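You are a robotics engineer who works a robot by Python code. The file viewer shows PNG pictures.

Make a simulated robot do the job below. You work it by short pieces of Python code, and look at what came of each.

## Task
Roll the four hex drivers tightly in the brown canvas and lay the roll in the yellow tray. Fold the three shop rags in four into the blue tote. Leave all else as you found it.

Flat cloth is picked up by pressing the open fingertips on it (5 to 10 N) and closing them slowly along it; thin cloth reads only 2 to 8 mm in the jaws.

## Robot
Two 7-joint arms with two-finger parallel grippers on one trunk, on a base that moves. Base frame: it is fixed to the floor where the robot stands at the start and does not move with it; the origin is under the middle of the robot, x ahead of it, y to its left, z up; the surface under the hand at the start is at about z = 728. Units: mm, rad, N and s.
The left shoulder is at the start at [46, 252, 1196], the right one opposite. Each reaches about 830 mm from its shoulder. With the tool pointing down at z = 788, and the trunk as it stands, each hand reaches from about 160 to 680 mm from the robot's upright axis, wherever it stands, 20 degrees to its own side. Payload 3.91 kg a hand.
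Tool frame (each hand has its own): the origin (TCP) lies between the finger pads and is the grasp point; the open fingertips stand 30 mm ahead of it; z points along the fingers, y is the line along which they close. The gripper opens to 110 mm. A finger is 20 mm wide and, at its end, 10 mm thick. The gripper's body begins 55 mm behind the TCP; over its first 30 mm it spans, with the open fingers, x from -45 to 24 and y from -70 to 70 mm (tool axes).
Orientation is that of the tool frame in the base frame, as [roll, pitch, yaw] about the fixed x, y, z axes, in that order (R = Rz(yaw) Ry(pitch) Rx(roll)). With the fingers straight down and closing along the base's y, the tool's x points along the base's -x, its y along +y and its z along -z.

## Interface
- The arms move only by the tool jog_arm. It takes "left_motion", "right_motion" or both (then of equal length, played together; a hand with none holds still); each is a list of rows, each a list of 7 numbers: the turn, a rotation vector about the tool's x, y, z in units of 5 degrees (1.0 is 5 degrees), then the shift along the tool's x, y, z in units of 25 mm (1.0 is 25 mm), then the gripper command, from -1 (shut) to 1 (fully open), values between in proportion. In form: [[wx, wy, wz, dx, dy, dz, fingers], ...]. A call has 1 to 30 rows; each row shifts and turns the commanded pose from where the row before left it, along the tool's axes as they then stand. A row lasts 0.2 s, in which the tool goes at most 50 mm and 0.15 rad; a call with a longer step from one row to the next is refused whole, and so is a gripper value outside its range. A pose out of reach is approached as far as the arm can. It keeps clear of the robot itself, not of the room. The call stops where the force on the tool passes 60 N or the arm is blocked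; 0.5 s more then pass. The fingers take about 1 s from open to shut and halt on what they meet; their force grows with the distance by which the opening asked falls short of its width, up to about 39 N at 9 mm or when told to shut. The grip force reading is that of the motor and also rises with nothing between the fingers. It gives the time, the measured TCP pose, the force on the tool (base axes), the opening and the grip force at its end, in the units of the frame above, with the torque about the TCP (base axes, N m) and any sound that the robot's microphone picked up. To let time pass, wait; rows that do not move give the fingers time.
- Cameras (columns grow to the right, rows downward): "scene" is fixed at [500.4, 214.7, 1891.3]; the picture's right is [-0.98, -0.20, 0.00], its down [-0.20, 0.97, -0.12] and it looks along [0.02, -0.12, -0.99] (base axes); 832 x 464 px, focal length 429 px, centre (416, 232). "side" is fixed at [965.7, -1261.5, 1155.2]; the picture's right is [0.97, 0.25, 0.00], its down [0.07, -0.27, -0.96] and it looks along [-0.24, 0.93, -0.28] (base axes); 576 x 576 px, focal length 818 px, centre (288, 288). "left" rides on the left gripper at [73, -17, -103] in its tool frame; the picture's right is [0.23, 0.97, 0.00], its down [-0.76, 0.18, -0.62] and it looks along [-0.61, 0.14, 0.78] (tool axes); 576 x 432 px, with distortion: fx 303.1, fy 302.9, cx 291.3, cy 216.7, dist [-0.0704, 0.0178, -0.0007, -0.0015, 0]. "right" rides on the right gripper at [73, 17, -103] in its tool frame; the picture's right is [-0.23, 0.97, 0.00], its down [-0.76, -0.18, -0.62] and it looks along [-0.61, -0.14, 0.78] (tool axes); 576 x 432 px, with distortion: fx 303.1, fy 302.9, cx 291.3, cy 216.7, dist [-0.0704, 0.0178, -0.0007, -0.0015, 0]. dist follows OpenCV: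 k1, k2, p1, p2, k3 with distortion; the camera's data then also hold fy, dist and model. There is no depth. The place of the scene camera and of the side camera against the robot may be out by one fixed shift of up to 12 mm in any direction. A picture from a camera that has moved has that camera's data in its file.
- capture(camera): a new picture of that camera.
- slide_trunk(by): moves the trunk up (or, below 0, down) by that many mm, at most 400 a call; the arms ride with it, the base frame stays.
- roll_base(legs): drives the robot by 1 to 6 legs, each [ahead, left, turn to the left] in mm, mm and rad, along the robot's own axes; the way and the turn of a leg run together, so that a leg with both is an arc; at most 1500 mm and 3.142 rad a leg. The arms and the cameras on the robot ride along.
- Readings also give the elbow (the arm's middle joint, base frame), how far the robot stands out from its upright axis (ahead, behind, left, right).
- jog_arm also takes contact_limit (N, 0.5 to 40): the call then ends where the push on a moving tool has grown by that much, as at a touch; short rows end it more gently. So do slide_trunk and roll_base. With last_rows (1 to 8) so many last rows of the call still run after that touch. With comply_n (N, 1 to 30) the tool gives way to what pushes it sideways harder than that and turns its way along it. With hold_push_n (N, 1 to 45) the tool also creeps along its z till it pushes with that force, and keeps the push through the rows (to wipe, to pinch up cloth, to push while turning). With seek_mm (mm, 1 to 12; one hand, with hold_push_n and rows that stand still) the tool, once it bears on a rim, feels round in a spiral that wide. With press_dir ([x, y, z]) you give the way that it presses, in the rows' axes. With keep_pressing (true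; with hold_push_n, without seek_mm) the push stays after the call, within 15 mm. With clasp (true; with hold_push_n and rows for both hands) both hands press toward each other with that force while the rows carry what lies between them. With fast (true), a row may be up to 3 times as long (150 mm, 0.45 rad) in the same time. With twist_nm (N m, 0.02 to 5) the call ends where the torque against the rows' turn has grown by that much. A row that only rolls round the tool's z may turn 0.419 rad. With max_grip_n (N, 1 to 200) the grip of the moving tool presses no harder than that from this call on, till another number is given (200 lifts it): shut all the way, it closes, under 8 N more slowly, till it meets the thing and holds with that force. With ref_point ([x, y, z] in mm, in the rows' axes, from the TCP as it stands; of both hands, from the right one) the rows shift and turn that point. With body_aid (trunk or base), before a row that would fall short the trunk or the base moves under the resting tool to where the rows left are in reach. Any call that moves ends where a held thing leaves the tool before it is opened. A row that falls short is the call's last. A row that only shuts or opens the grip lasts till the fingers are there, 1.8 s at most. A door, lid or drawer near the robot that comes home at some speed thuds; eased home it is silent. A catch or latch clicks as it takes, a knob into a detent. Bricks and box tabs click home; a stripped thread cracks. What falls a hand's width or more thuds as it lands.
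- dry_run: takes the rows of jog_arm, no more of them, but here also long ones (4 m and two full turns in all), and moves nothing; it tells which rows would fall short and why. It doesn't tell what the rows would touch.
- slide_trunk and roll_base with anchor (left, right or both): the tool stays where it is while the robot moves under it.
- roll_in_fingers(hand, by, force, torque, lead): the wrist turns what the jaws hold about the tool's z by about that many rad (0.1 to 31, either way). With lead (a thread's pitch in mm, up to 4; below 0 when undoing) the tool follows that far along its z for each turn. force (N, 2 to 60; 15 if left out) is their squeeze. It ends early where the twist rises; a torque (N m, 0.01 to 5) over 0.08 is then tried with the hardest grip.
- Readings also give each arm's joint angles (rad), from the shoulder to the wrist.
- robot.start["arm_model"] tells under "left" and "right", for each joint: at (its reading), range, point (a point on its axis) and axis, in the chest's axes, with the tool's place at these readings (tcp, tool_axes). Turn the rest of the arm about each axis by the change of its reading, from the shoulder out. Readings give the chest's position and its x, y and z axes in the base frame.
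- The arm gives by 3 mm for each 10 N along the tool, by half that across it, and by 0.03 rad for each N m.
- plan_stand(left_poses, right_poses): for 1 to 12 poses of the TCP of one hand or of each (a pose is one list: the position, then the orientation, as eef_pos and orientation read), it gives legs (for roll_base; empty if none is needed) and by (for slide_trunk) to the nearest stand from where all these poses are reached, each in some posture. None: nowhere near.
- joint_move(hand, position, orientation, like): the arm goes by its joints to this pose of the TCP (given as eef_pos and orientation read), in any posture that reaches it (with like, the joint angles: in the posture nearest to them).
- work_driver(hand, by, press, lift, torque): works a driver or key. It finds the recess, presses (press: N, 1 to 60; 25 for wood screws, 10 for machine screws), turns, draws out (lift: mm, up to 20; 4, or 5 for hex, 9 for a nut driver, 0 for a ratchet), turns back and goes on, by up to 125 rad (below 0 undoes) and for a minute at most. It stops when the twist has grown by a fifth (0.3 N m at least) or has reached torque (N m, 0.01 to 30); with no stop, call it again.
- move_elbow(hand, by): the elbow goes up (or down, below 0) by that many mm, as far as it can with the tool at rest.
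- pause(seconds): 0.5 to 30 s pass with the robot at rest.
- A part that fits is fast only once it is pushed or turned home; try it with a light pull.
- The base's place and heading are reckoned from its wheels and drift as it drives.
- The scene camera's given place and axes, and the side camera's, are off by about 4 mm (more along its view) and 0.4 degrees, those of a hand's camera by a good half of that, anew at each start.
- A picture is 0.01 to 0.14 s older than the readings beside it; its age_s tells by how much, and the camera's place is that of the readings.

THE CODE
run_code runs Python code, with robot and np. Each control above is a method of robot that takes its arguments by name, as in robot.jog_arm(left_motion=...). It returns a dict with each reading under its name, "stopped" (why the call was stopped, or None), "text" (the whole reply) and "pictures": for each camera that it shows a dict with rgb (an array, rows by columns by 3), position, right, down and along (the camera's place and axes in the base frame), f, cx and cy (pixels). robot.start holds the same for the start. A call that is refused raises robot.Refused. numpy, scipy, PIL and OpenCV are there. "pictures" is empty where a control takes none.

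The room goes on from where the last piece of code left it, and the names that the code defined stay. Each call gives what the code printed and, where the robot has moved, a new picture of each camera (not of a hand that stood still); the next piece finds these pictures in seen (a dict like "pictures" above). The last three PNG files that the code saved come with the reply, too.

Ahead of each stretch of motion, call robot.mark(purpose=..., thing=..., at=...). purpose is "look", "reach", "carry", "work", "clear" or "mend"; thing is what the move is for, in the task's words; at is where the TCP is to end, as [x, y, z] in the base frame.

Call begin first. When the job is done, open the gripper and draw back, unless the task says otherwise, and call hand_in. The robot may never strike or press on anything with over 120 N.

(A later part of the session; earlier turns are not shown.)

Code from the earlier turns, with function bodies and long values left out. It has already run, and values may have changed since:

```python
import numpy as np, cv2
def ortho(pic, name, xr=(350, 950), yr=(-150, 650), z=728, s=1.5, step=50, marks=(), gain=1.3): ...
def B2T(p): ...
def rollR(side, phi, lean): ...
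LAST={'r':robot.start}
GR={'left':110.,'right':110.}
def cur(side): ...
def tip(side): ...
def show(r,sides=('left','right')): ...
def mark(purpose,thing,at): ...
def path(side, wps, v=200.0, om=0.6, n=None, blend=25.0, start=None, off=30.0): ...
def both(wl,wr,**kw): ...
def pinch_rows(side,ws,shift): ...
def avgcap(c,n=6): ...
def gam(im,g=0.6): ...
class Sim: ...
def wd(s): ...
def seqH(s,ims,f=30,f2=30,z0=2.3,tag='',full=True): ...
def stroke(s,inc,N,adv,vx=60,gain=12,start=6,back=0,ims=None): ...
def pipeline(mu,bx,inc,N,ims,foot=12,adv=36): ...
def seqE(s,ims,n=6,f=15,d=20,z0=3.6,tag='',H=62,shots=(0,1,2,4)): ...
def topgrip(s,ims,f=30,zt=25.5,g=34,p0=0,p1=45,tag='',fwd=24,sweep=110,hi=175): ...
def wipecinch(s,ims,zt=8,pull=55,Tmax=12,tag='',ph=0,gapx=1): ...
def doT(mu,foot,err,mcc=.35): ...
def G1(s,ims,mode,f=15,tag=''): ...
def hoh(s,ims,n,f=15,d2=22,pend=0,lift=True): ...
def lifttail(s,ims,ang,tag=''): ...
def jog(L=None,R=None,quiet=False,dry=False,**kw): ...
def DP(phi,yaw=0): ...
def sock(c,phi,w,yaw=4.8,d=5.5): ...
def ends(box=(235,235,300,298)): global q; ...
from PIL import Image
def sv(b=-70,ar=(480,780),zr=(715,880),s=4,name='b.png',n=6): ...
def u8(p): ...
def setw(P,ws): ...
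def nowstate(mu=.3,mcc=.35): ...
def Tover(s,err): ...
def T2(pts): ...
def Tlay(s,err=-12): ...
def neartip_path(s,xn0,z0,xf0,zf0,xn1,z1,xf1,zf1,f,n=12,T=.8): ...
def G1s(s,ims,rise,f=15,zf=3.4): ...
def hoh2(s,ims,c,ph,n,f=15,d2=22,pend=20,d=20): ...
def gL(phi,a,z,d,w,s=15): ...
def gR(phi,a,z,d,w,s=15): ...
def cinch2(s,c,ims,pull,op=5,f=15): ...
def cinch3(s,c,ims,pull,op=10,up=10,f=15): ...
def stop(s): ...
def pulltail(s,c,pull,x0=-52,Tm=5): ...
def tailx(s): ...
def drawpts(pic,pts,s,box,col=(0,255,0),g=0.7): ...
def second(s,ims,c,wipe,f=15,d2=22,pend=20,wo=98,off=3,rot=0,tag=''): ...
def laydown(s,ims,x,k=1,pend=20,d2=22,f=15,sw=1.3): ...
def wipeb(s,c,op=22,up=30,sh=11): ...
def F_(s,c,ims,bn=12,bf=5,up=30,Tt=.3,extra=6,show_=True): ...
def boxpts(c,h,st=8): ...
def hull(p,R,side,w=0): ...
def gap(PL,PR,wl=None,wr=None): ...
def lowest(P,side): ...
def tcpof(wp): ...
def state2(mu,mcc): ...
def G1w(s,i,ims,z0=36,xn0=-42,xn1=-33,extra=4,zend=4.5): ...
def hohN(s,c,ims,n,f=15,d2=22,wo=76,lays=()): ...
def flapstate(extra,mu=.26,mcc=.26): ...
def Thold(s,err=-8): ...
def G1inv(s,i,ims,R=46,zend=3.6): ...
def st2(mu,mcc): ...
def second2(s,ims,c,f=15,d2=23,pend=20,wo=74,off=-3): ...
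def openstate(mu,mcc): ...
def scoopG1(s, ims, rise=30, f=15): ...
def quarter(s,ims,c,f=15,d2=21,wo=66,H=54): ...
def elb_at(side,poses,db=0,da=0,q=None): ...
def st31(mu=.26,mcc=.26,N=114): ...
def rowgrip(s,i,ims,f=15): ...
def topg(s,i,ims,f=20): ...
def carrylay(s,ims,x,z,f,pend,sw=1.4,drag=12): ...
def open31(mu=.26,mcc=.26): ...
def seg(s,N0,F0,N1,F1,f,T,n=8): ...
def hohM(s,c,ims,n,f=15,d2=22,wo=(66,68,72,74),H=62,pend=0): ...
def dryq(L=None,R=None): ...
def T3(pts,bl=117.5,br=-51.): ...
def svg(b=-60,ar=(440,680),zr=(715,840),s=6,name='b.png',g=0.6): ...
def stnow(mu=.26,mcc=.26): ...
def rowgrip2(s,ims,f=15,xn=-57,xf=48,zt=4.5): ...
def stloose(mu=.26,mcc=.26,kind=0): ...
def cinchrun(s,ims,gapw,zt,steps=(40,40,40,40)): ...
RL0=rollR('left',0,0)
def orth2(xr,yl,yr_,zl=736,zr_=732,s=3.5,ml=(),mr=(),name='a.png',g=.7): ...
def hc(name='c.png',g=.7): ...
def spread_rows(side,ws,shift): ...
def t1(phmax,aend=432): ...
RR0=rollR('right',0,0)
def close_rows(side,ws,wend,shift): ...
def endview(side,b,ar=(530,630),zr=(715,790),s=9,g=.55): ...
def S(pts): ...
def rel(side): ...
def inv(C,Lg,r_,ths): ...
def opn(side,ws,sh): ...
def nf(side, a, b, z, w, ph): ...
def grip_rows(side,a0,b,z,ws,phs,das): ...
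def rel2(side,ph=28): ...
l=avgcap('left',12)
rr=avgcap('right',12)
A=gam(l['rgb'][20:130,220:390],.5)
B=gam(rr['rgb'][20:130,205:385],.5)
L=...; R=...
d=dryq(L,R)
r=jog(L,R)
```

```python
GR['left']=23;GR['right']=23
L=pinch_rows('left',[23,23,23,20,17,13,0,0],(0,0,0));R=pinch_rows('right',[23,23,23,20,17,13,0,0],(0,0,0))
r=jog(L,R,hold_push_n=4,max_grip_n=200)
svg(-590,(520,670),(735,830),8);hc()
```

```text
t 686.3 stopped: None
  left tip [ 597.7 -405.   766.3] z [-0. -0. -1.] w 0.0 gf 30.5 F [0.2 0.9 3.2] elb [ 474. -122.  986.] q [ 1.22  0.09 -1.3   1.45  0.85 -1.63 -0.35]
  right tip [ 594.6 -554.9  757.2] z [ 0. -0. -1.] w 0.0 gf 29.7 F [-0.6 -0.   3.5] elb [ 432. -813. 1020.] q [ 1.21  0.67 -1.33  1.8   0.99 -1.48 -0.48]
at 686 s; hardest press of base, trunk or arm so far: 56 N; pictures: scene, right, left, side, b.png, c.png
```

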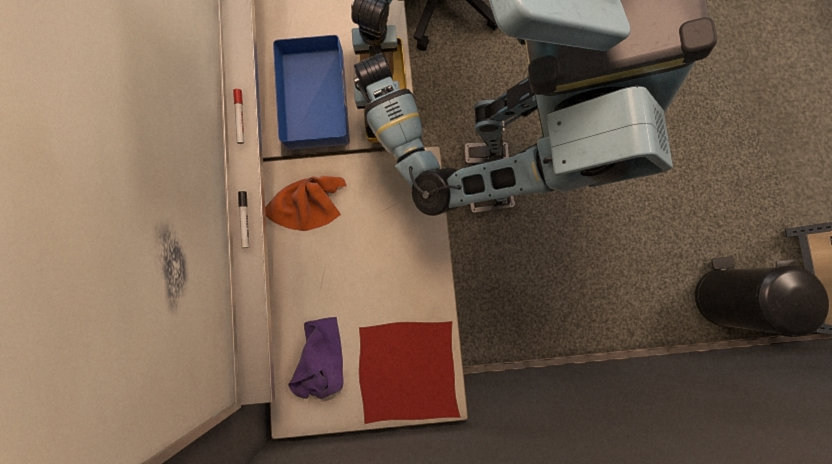

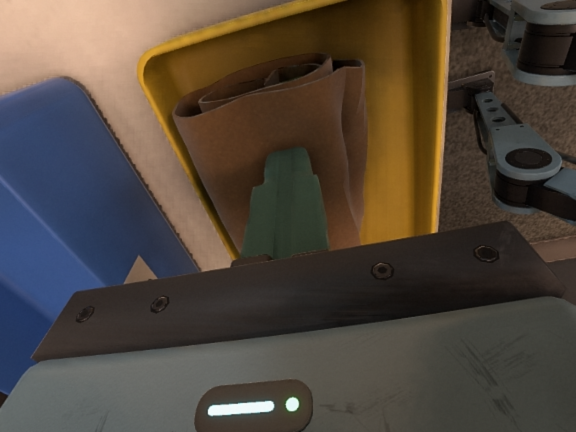

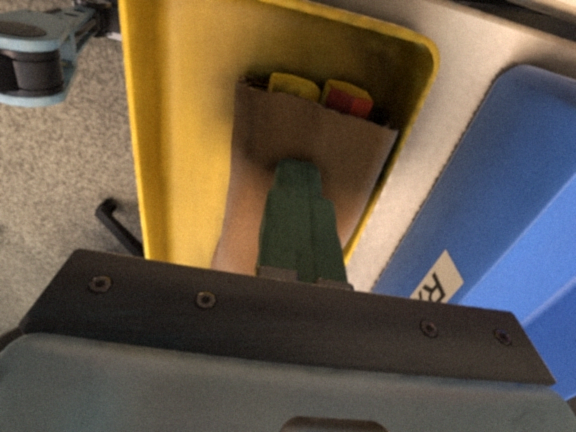

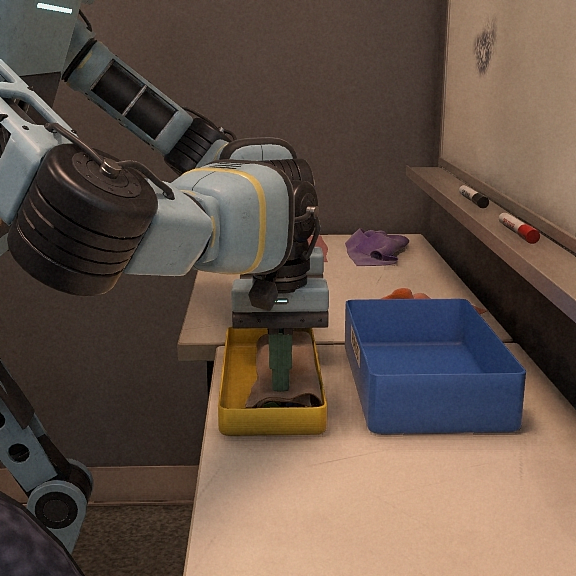

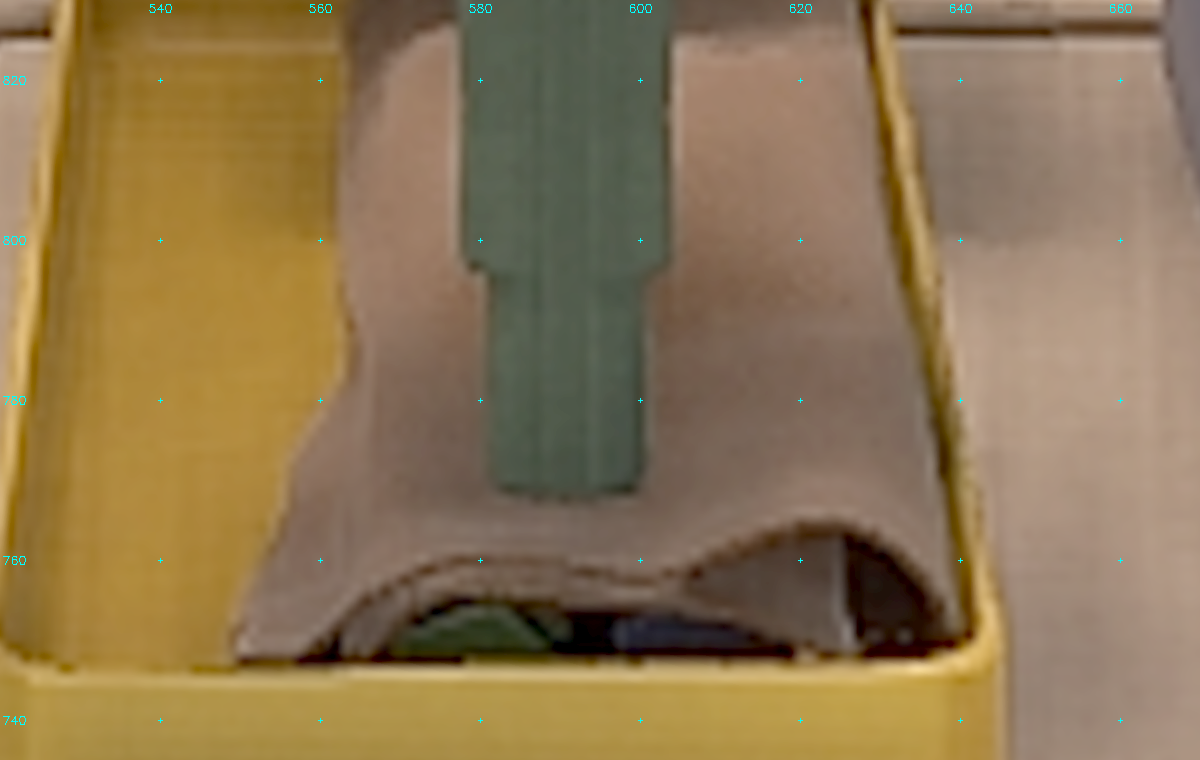

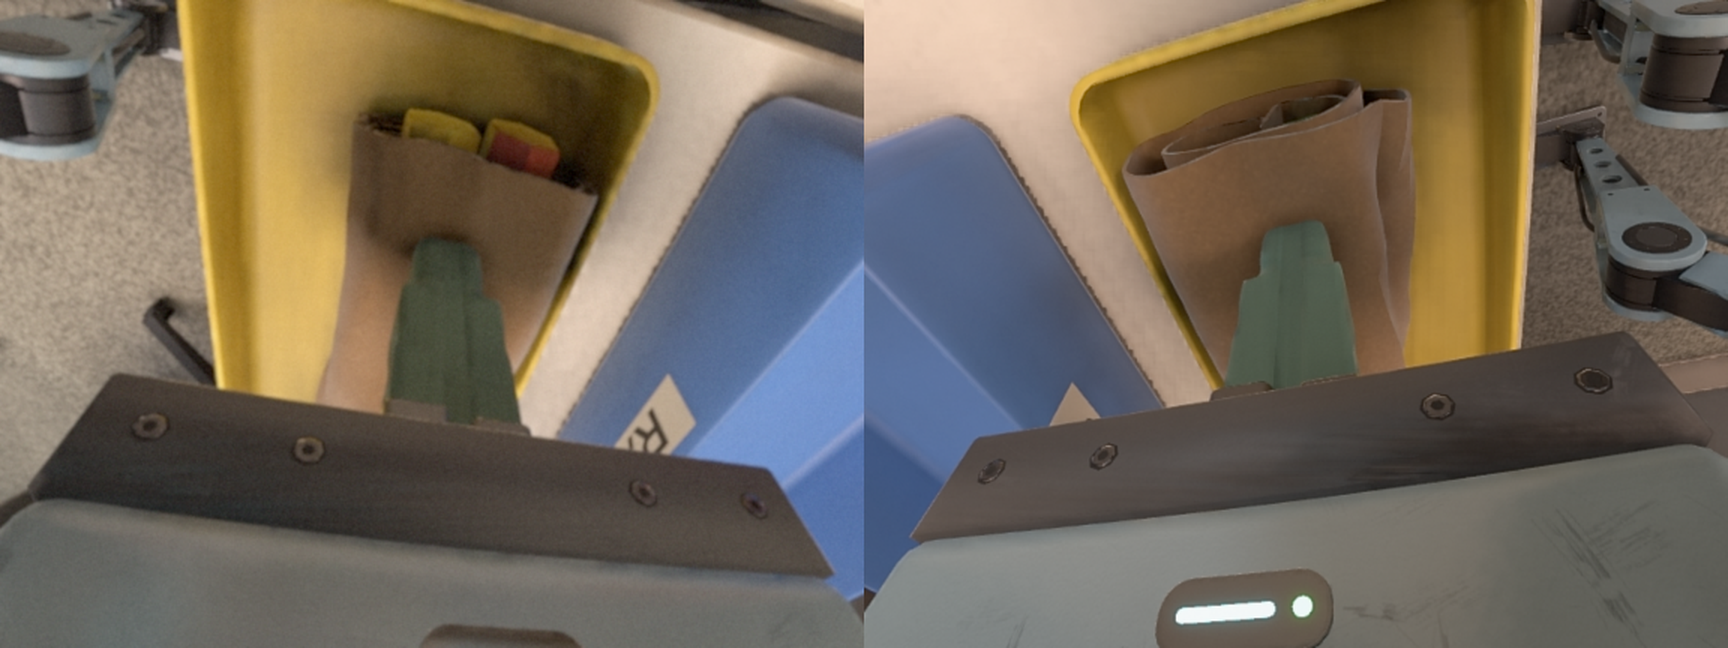

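```python
mark('mend','brown canvas',(559,-405,786))
pts=[(591,760.6),(572,761.5),(564,759.4),(558,753.5),(556,748.5)]
wl=[((a+3.5,-405,z+8.7),RL0,0) for a,z in pts];wr=[((a,-555,z+0.3),RR0,0) for a,z in pts]
L,R=both(wl,wr,v=25,blend=1.5)
d=dryq(L,R);print(d,len(L))
r=jog(L,R,contact_limit=8)
svg(-590,(520,670),(735,830),8);hc()
orth2((500,670),(-450,-320),(-640,-510),zl=752,zr_=746,s=5.5)
```

```text
every row is in reach 11
t 689.1 stopped: stopped in row 11 (left hand): the force on the tool changed by as much as was asked; the commanded pose now lies on the row's line, as far along as the tool got
  left tip [ 562.3 -405.   763. ] z [ 0. -0. -1.] w 0.0 gf 30.5 F [-0.1  1.3  0.1] elb [ 463. -113.  973.] q [ 1.17  0.12 -1.32  1.57  0.82 -1.67 -0.25]
  right tip [ 558.4 -555.8  751.9] z [ 0. -0. -1.] w 0.0 gf 30.3 F [0.1 0.7 0.7] elb [ 416. -825. 1015.] q [ 1.16  0.72 -1.34  1.92  0.94 -1.49 -0.4 ]
at 689 s; hardest press of base, trunk or arm so far: 56 N; pictures: scene, right, left, side, b.png, c.png, a.png
```

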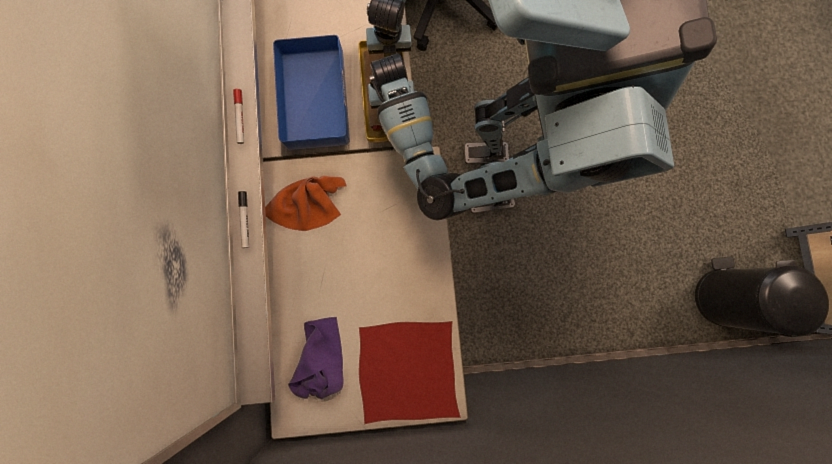

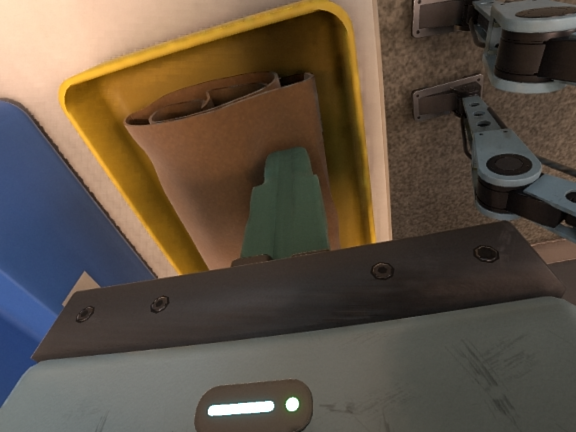

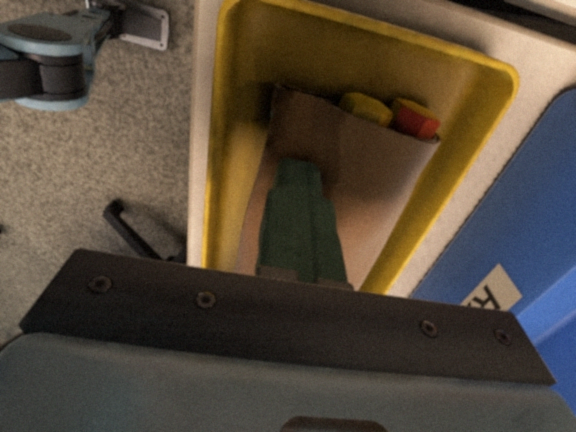

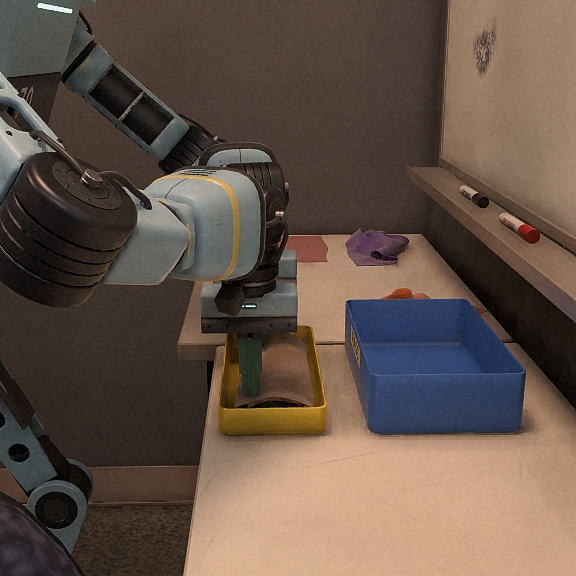

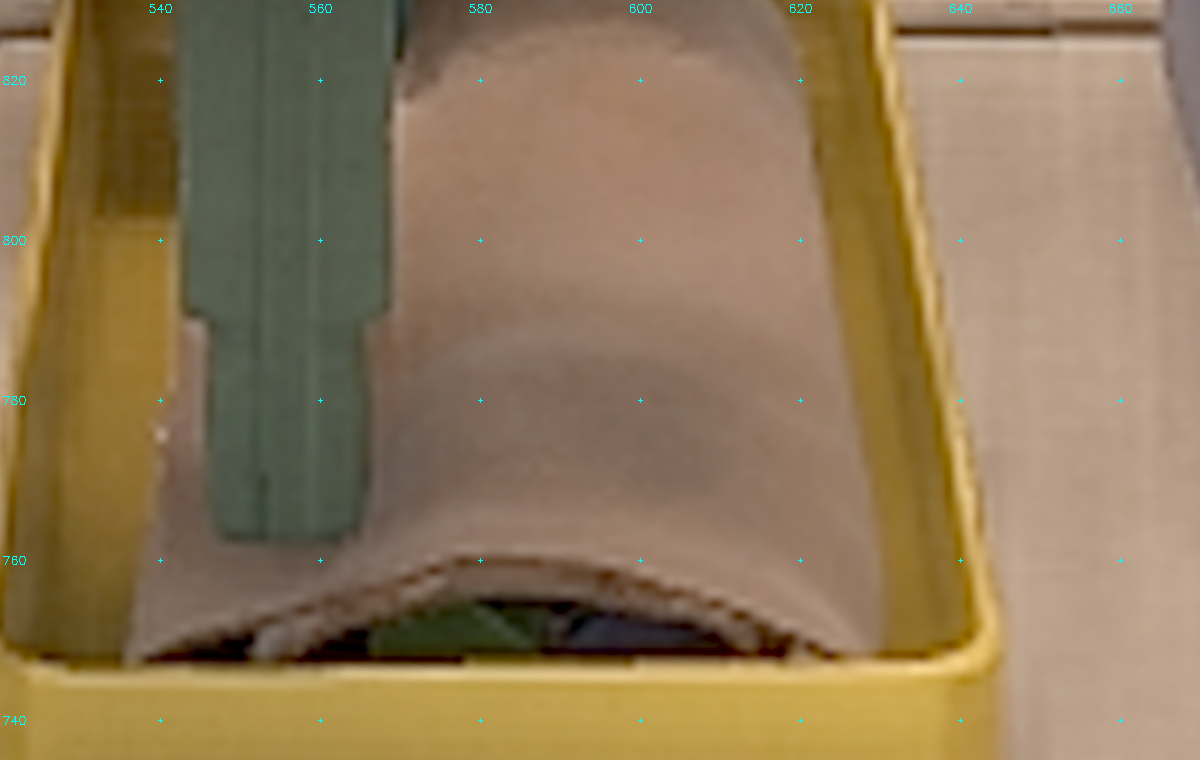

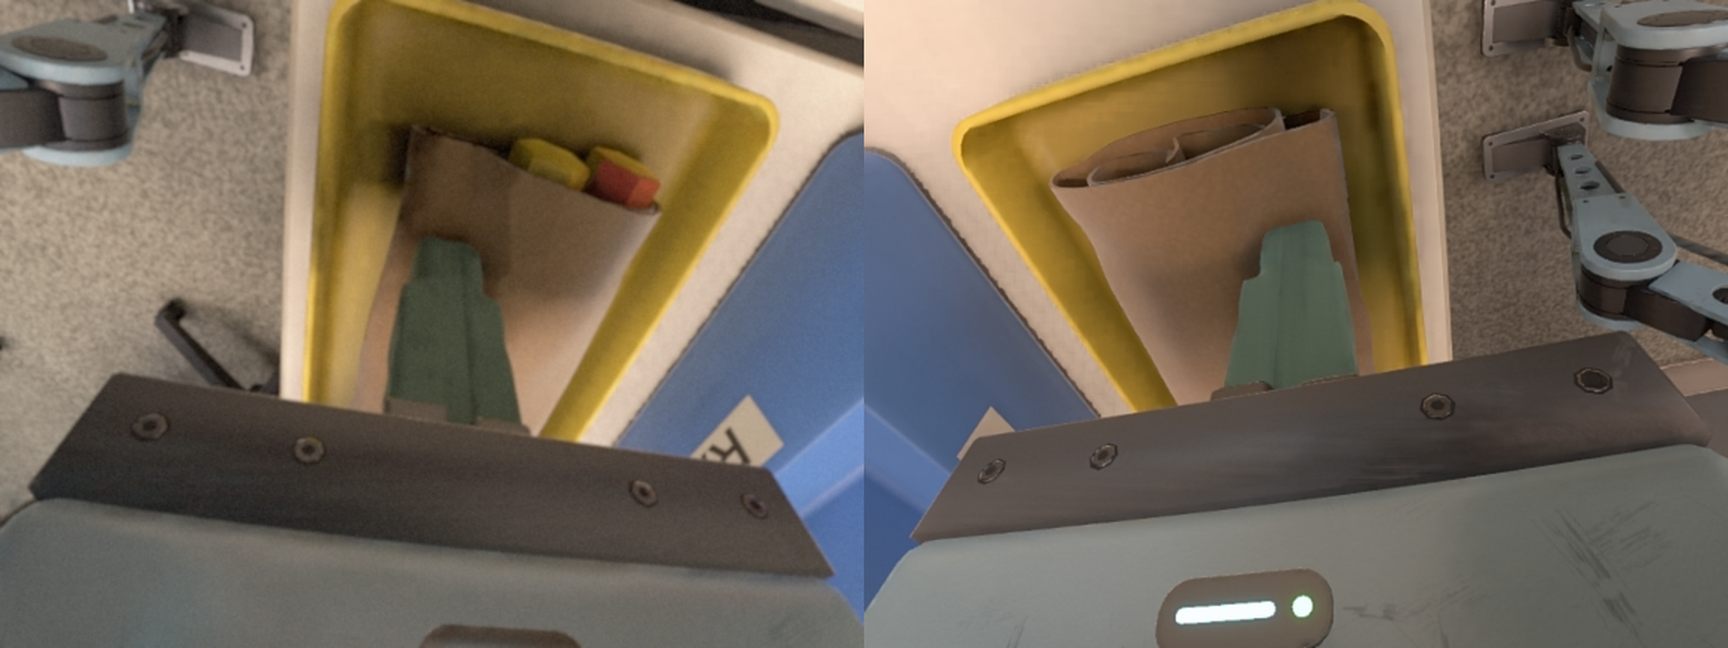

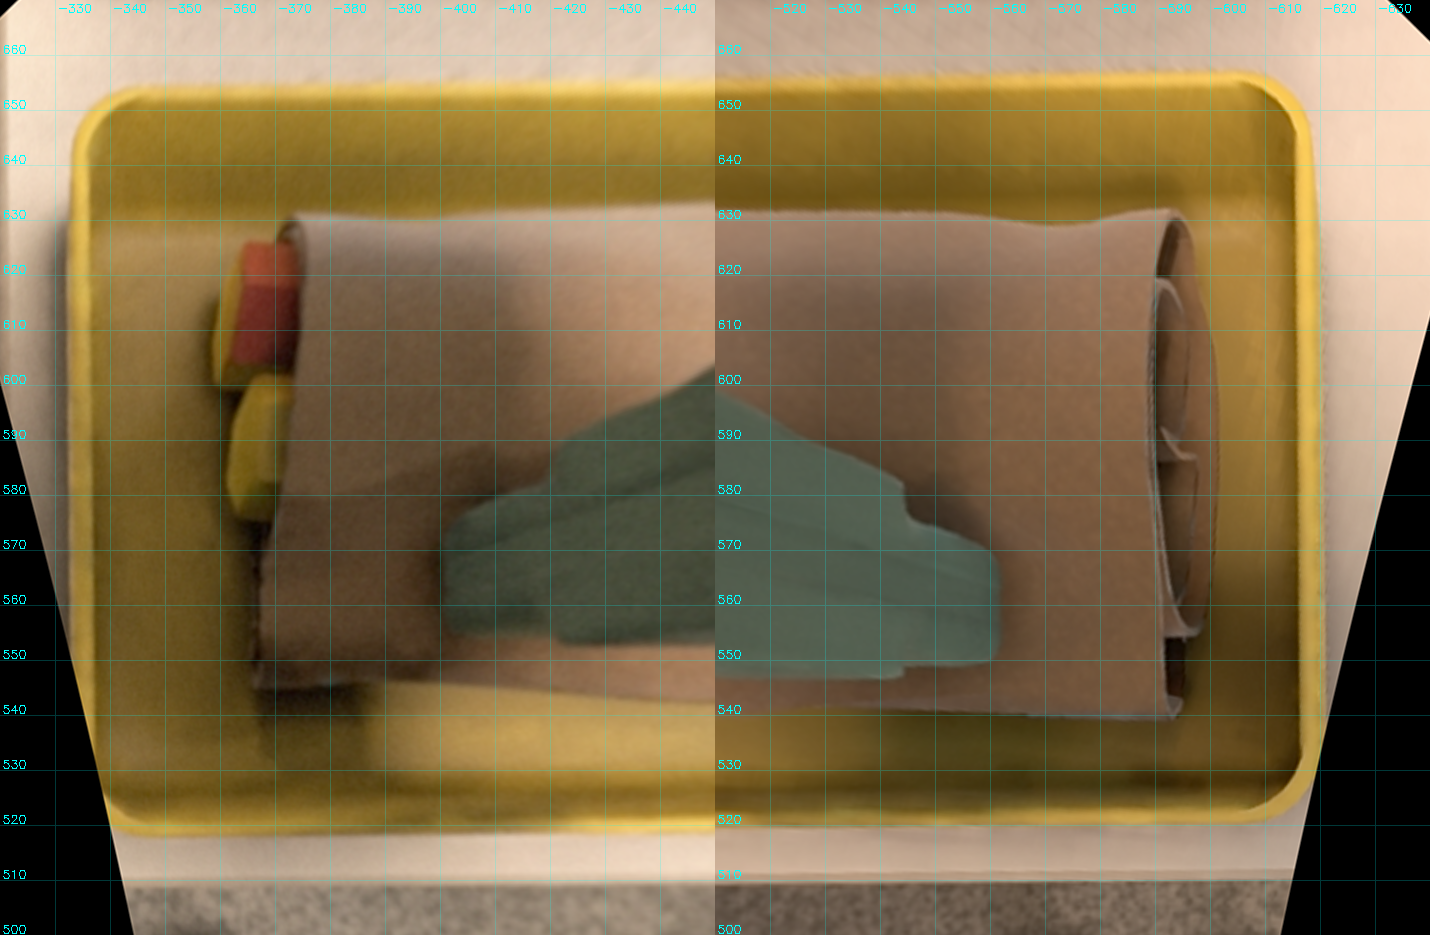

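```python
L,R=both([((559,-405,758),RL0,0),((557,-405,743),RL0,0)],[((555,-555.5,748),RR0,0),((553,-555.5,737),RR0,0)],v=25,blend=1.5)
r=jog(L,R,contact_limit=5)
hc();orth2((500,670),(-450,-320),(-640,-510),zl=752,zr_=746,s=5.5)
```

```text
t 690.9 stopped: stopped in row 6 (left hand): the force on the tool changed by as much as was asked; the commanded pose now lies on the row's line, as far along as the tool got
  left tip [ 557.4 -405.6  746.8] z [ 0. -0. -1.] w 0.0 gf 30.0 F [-0.1  0.8  1. ] elb [ 457. -114.  967.] q [ 1.14  0.12 -1.34  1.55  0.8  -1.64 -0.26]
  right tip [ 552.4 -554.9  739.3] z [-0.  0. -1.] w 0.0 gf 30.6 F [0.2 0.1 1.7] elb [ 412. -824. 1010.] q [ 1.14  0.72 -1.35  1.91  0.92 -1.46 -0.41]
at 691 s; hardest press of base, trunk or arm so far: 56 N; pictures: scene, right, left, side, c.png, a.png
```

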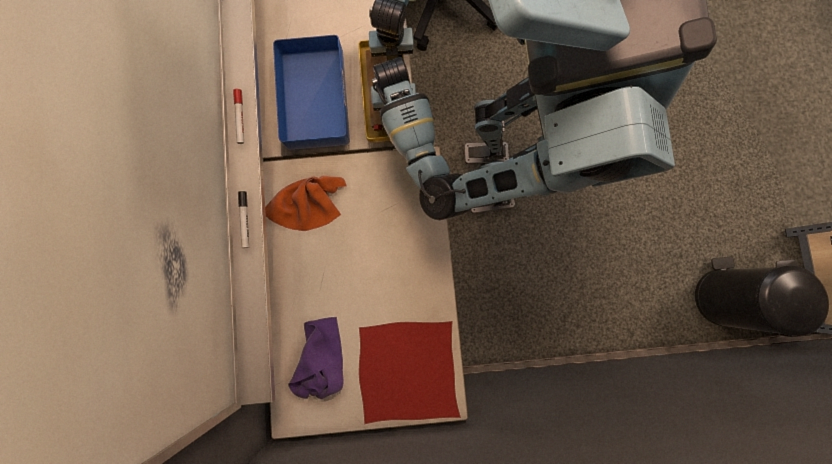

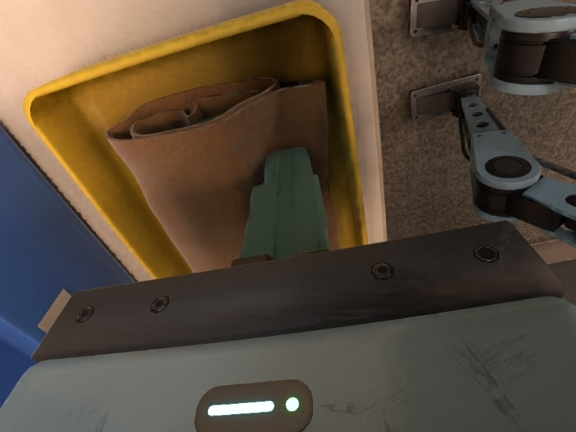

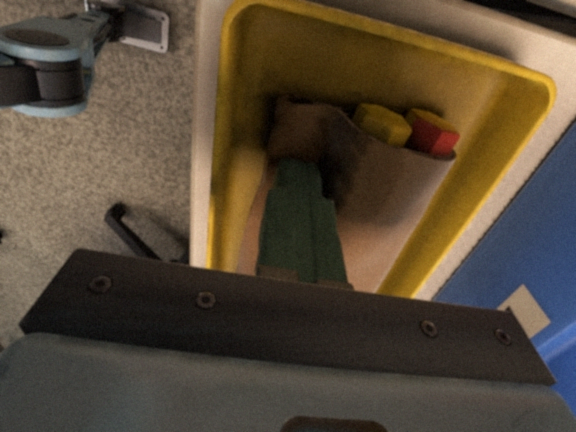

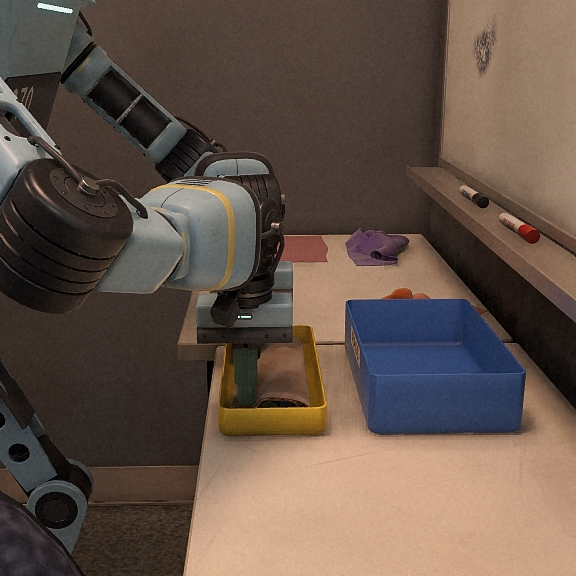

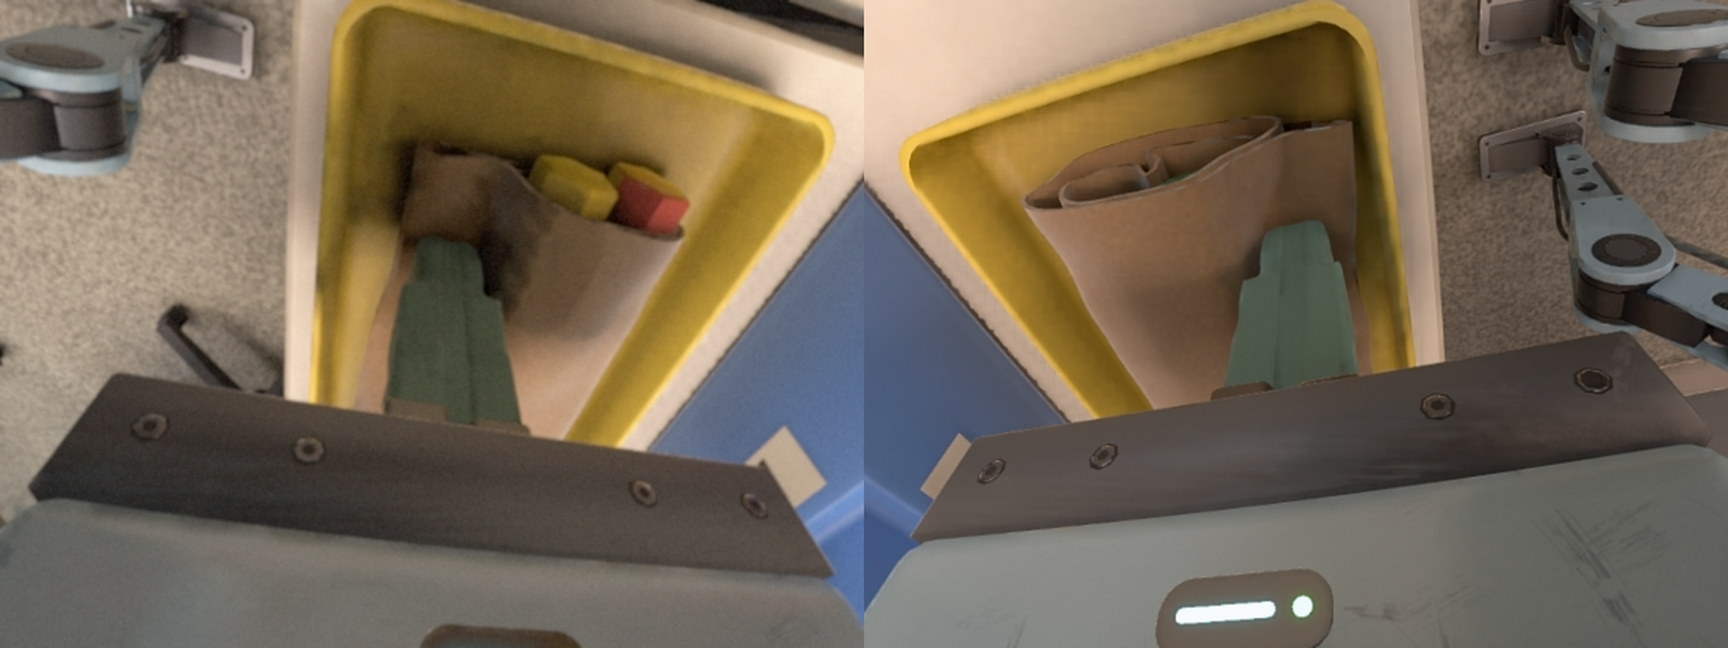

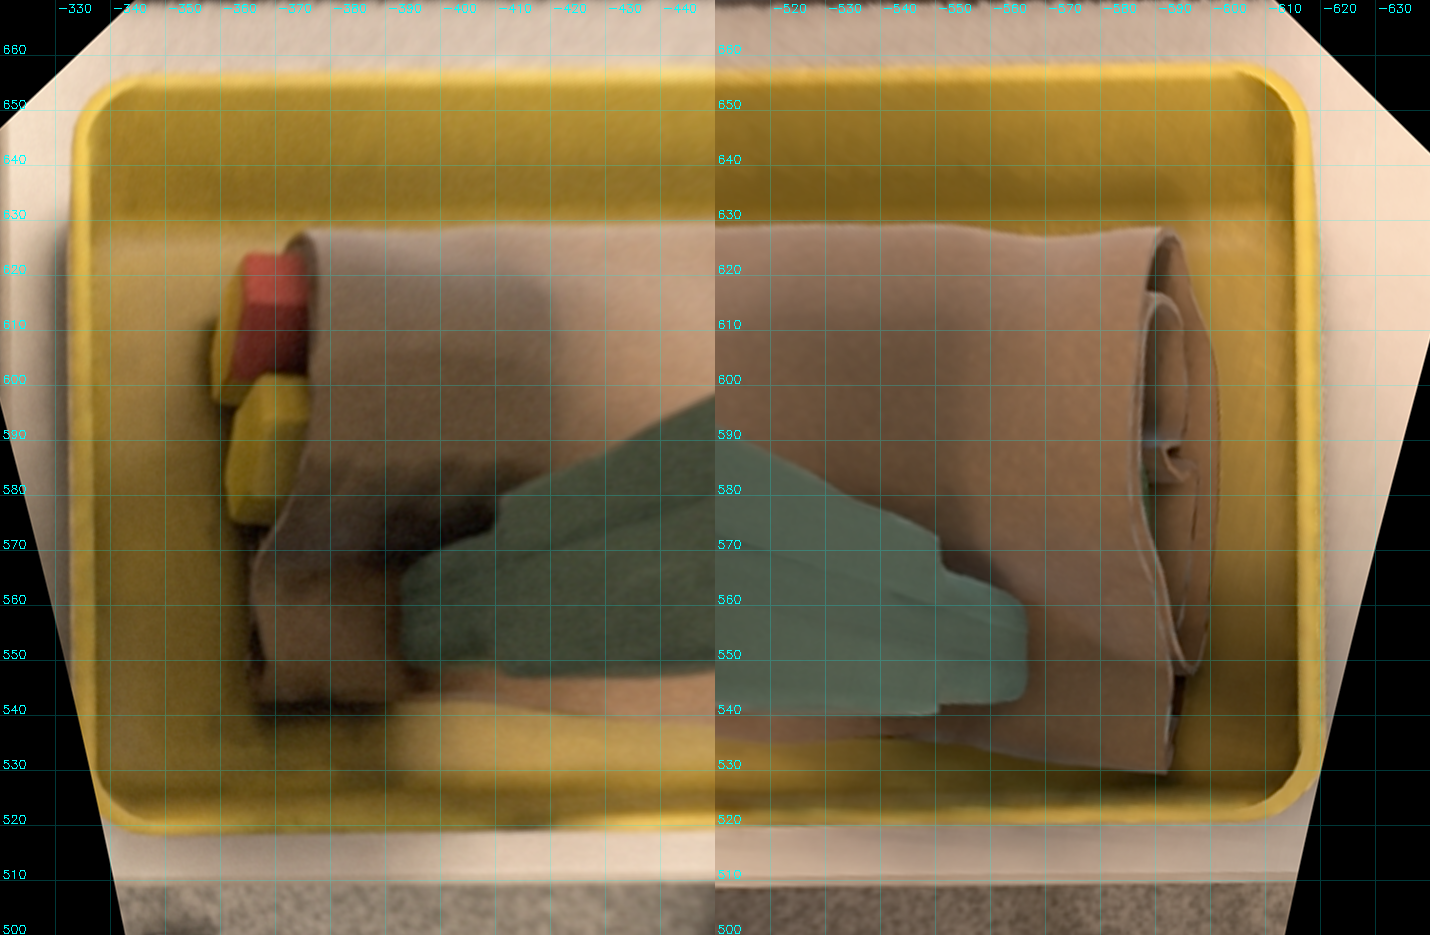

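```python
mark('mend','hex drivers in brown canvas',(599,-405,777))
tl=tip('left');tr_=tip('right')
L,R=both([(tl+np.array([0,0,30]),RL0,0),((585,-405,782),RL0,45),nf('left',569,-405,777,60.5,0)],[(tr_+np.array([0,0,31]),RR0,0),((580,-551,776),RR0,52),nf('right',559,-550,771,70,0)],v=70,blend=6)
L+=[L[-1]];R+=[R[-1]]
d=dryq(L,R);print(d,gap(L,R).min())
r=jog(L,R)
hc();orth2((500,670),(-450,-320),(-640,-510),zl=755,zr_=749,s=5.5);svg(-550,(520,670),(735,830),8)
```

```text
every row is in reach 55.0
t 692.8 stopped: None
  left tip [ 599.4 -404.1  776.8] z [ 0.  0. -1.] w 60.6 gf 0.1 F [0.2 0.9 0.3] elb [ 475. -123.  988.] q [ 1.22  0.09 -1.28  1.46  0.85 -1.67 -0.34]
  right tip [ 594.7 -549.8  771.1] z [-0.  0. -1.] w 70.2 gf 0.1 F [0.1 0.2 0.4] elb [ 434. -812. 1022.] q [ 1.22  0.67 -1.3   1.83  1.01 -1.52 -0.47]
at 693 s; hardest press of base, trunk or arm so far: 56 N; pictures: scene, right, left, side, c.png, a.png, b.png
```

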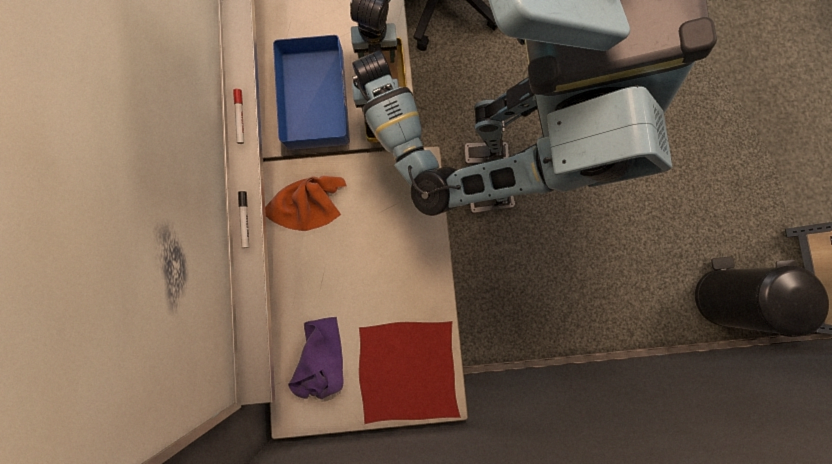

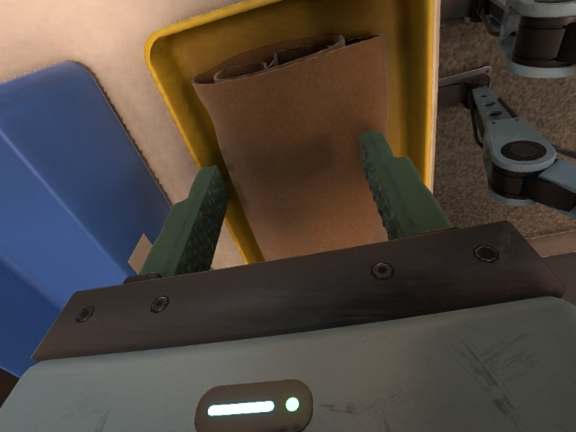

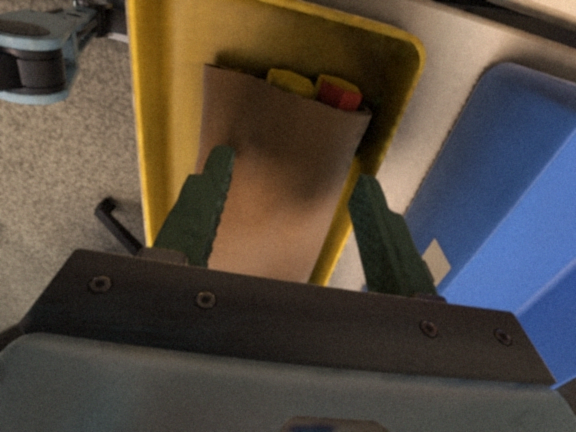

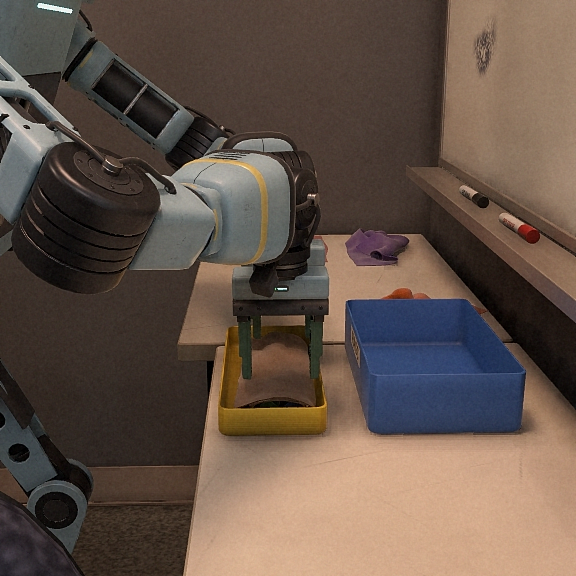

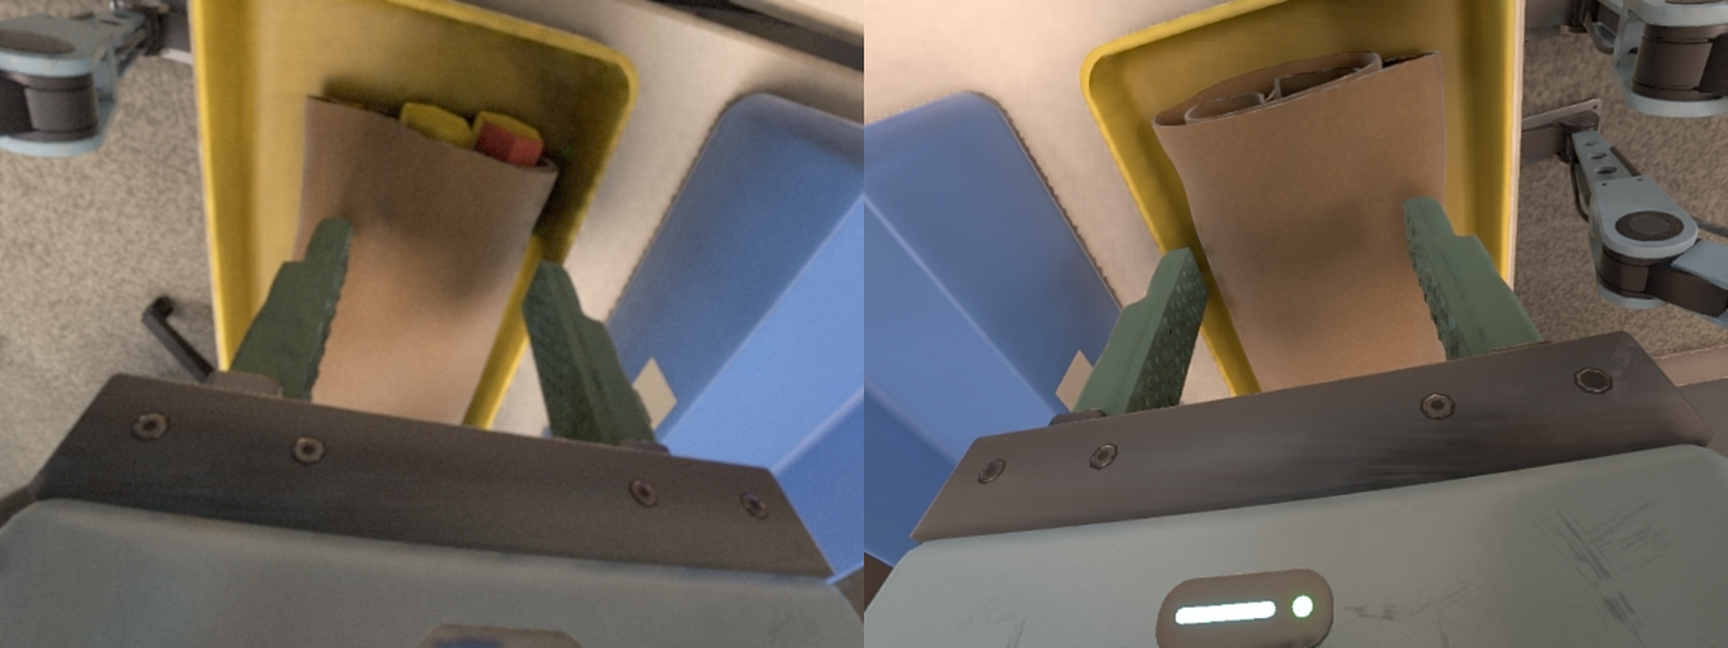

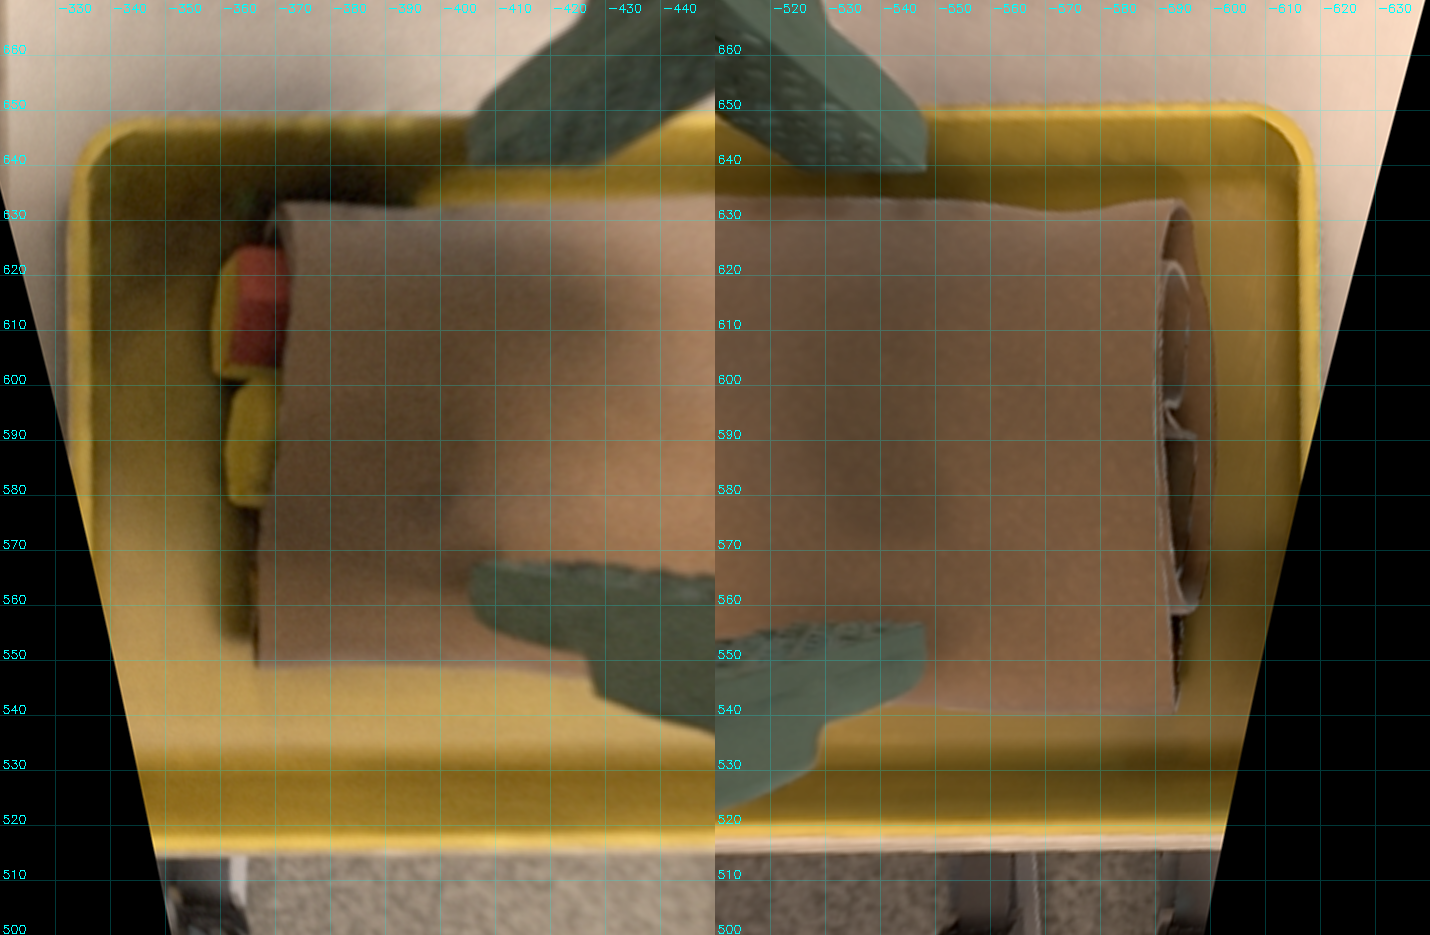

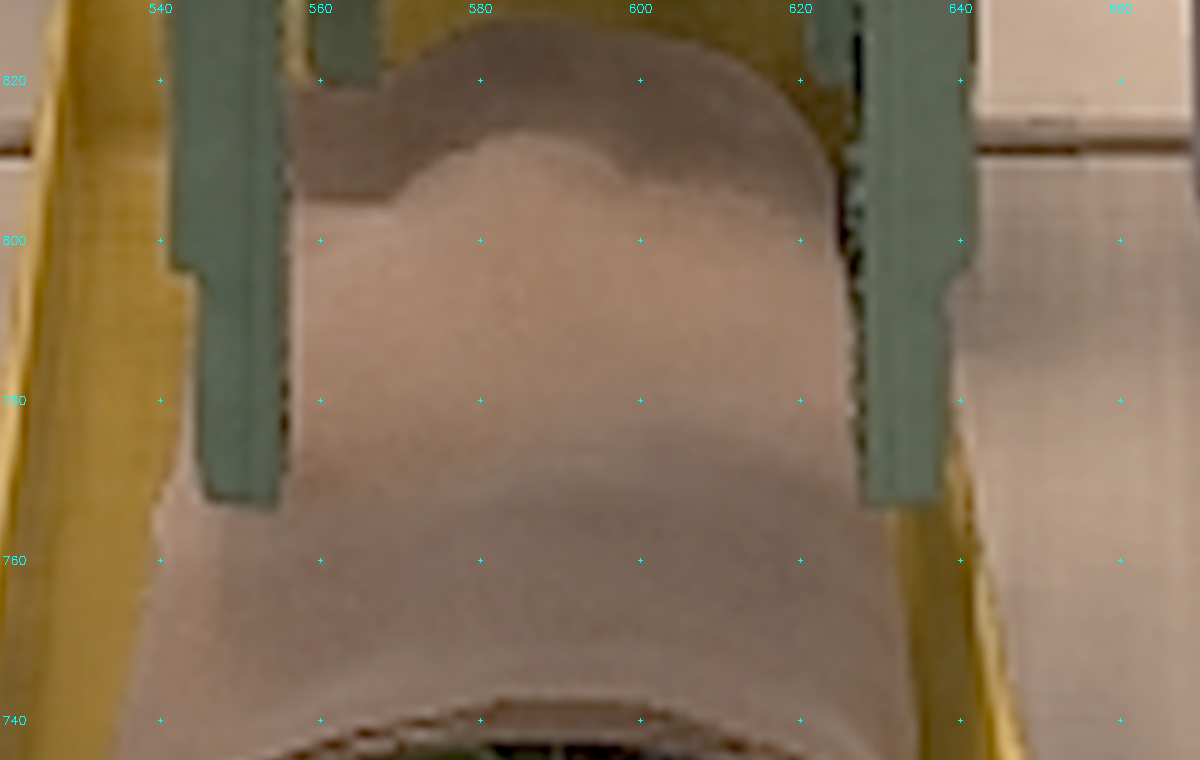

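```python
import inspect
show(LAST['r'])
hc('c.png')
sc=avgcap('scene',6)
ortho(sc,'a.png',xr=(400,980),yr=(-700,480),z=735,s=1.2,step=50,gain=1.3)
sd=avgcap('side',6);Image.fromarray(gam(sd['rgb'],.7)).resize((1152,1152),Image.LANCZOS).save('b.png')
```

```text
t 692.8 stopped: None
  left tip [ 599.4 -404.1  776.8] z [ 0.  0. -1.] w 60.6 gf 0.1 F [0.2 0.9 0.3] elb [ 475. -123.  988.] q [ 1.22  0.09 -1.28  1.46  0.85 -1.67 -0.34]
  right tip [ 594.7 -549.8  771.1] z [-0.  0. -1.] w 70.2 gf 0.1 F [0.1 0.2 0.4] elb [ 434. -812. 1022.] q [ 1.22  0.67 -1.3   1.83  1.01 -1.52 -0.47]
at 693 s; hardest press of base, trunk or arm so far: 56 N; pictures: c.png, a.png, b.png
```

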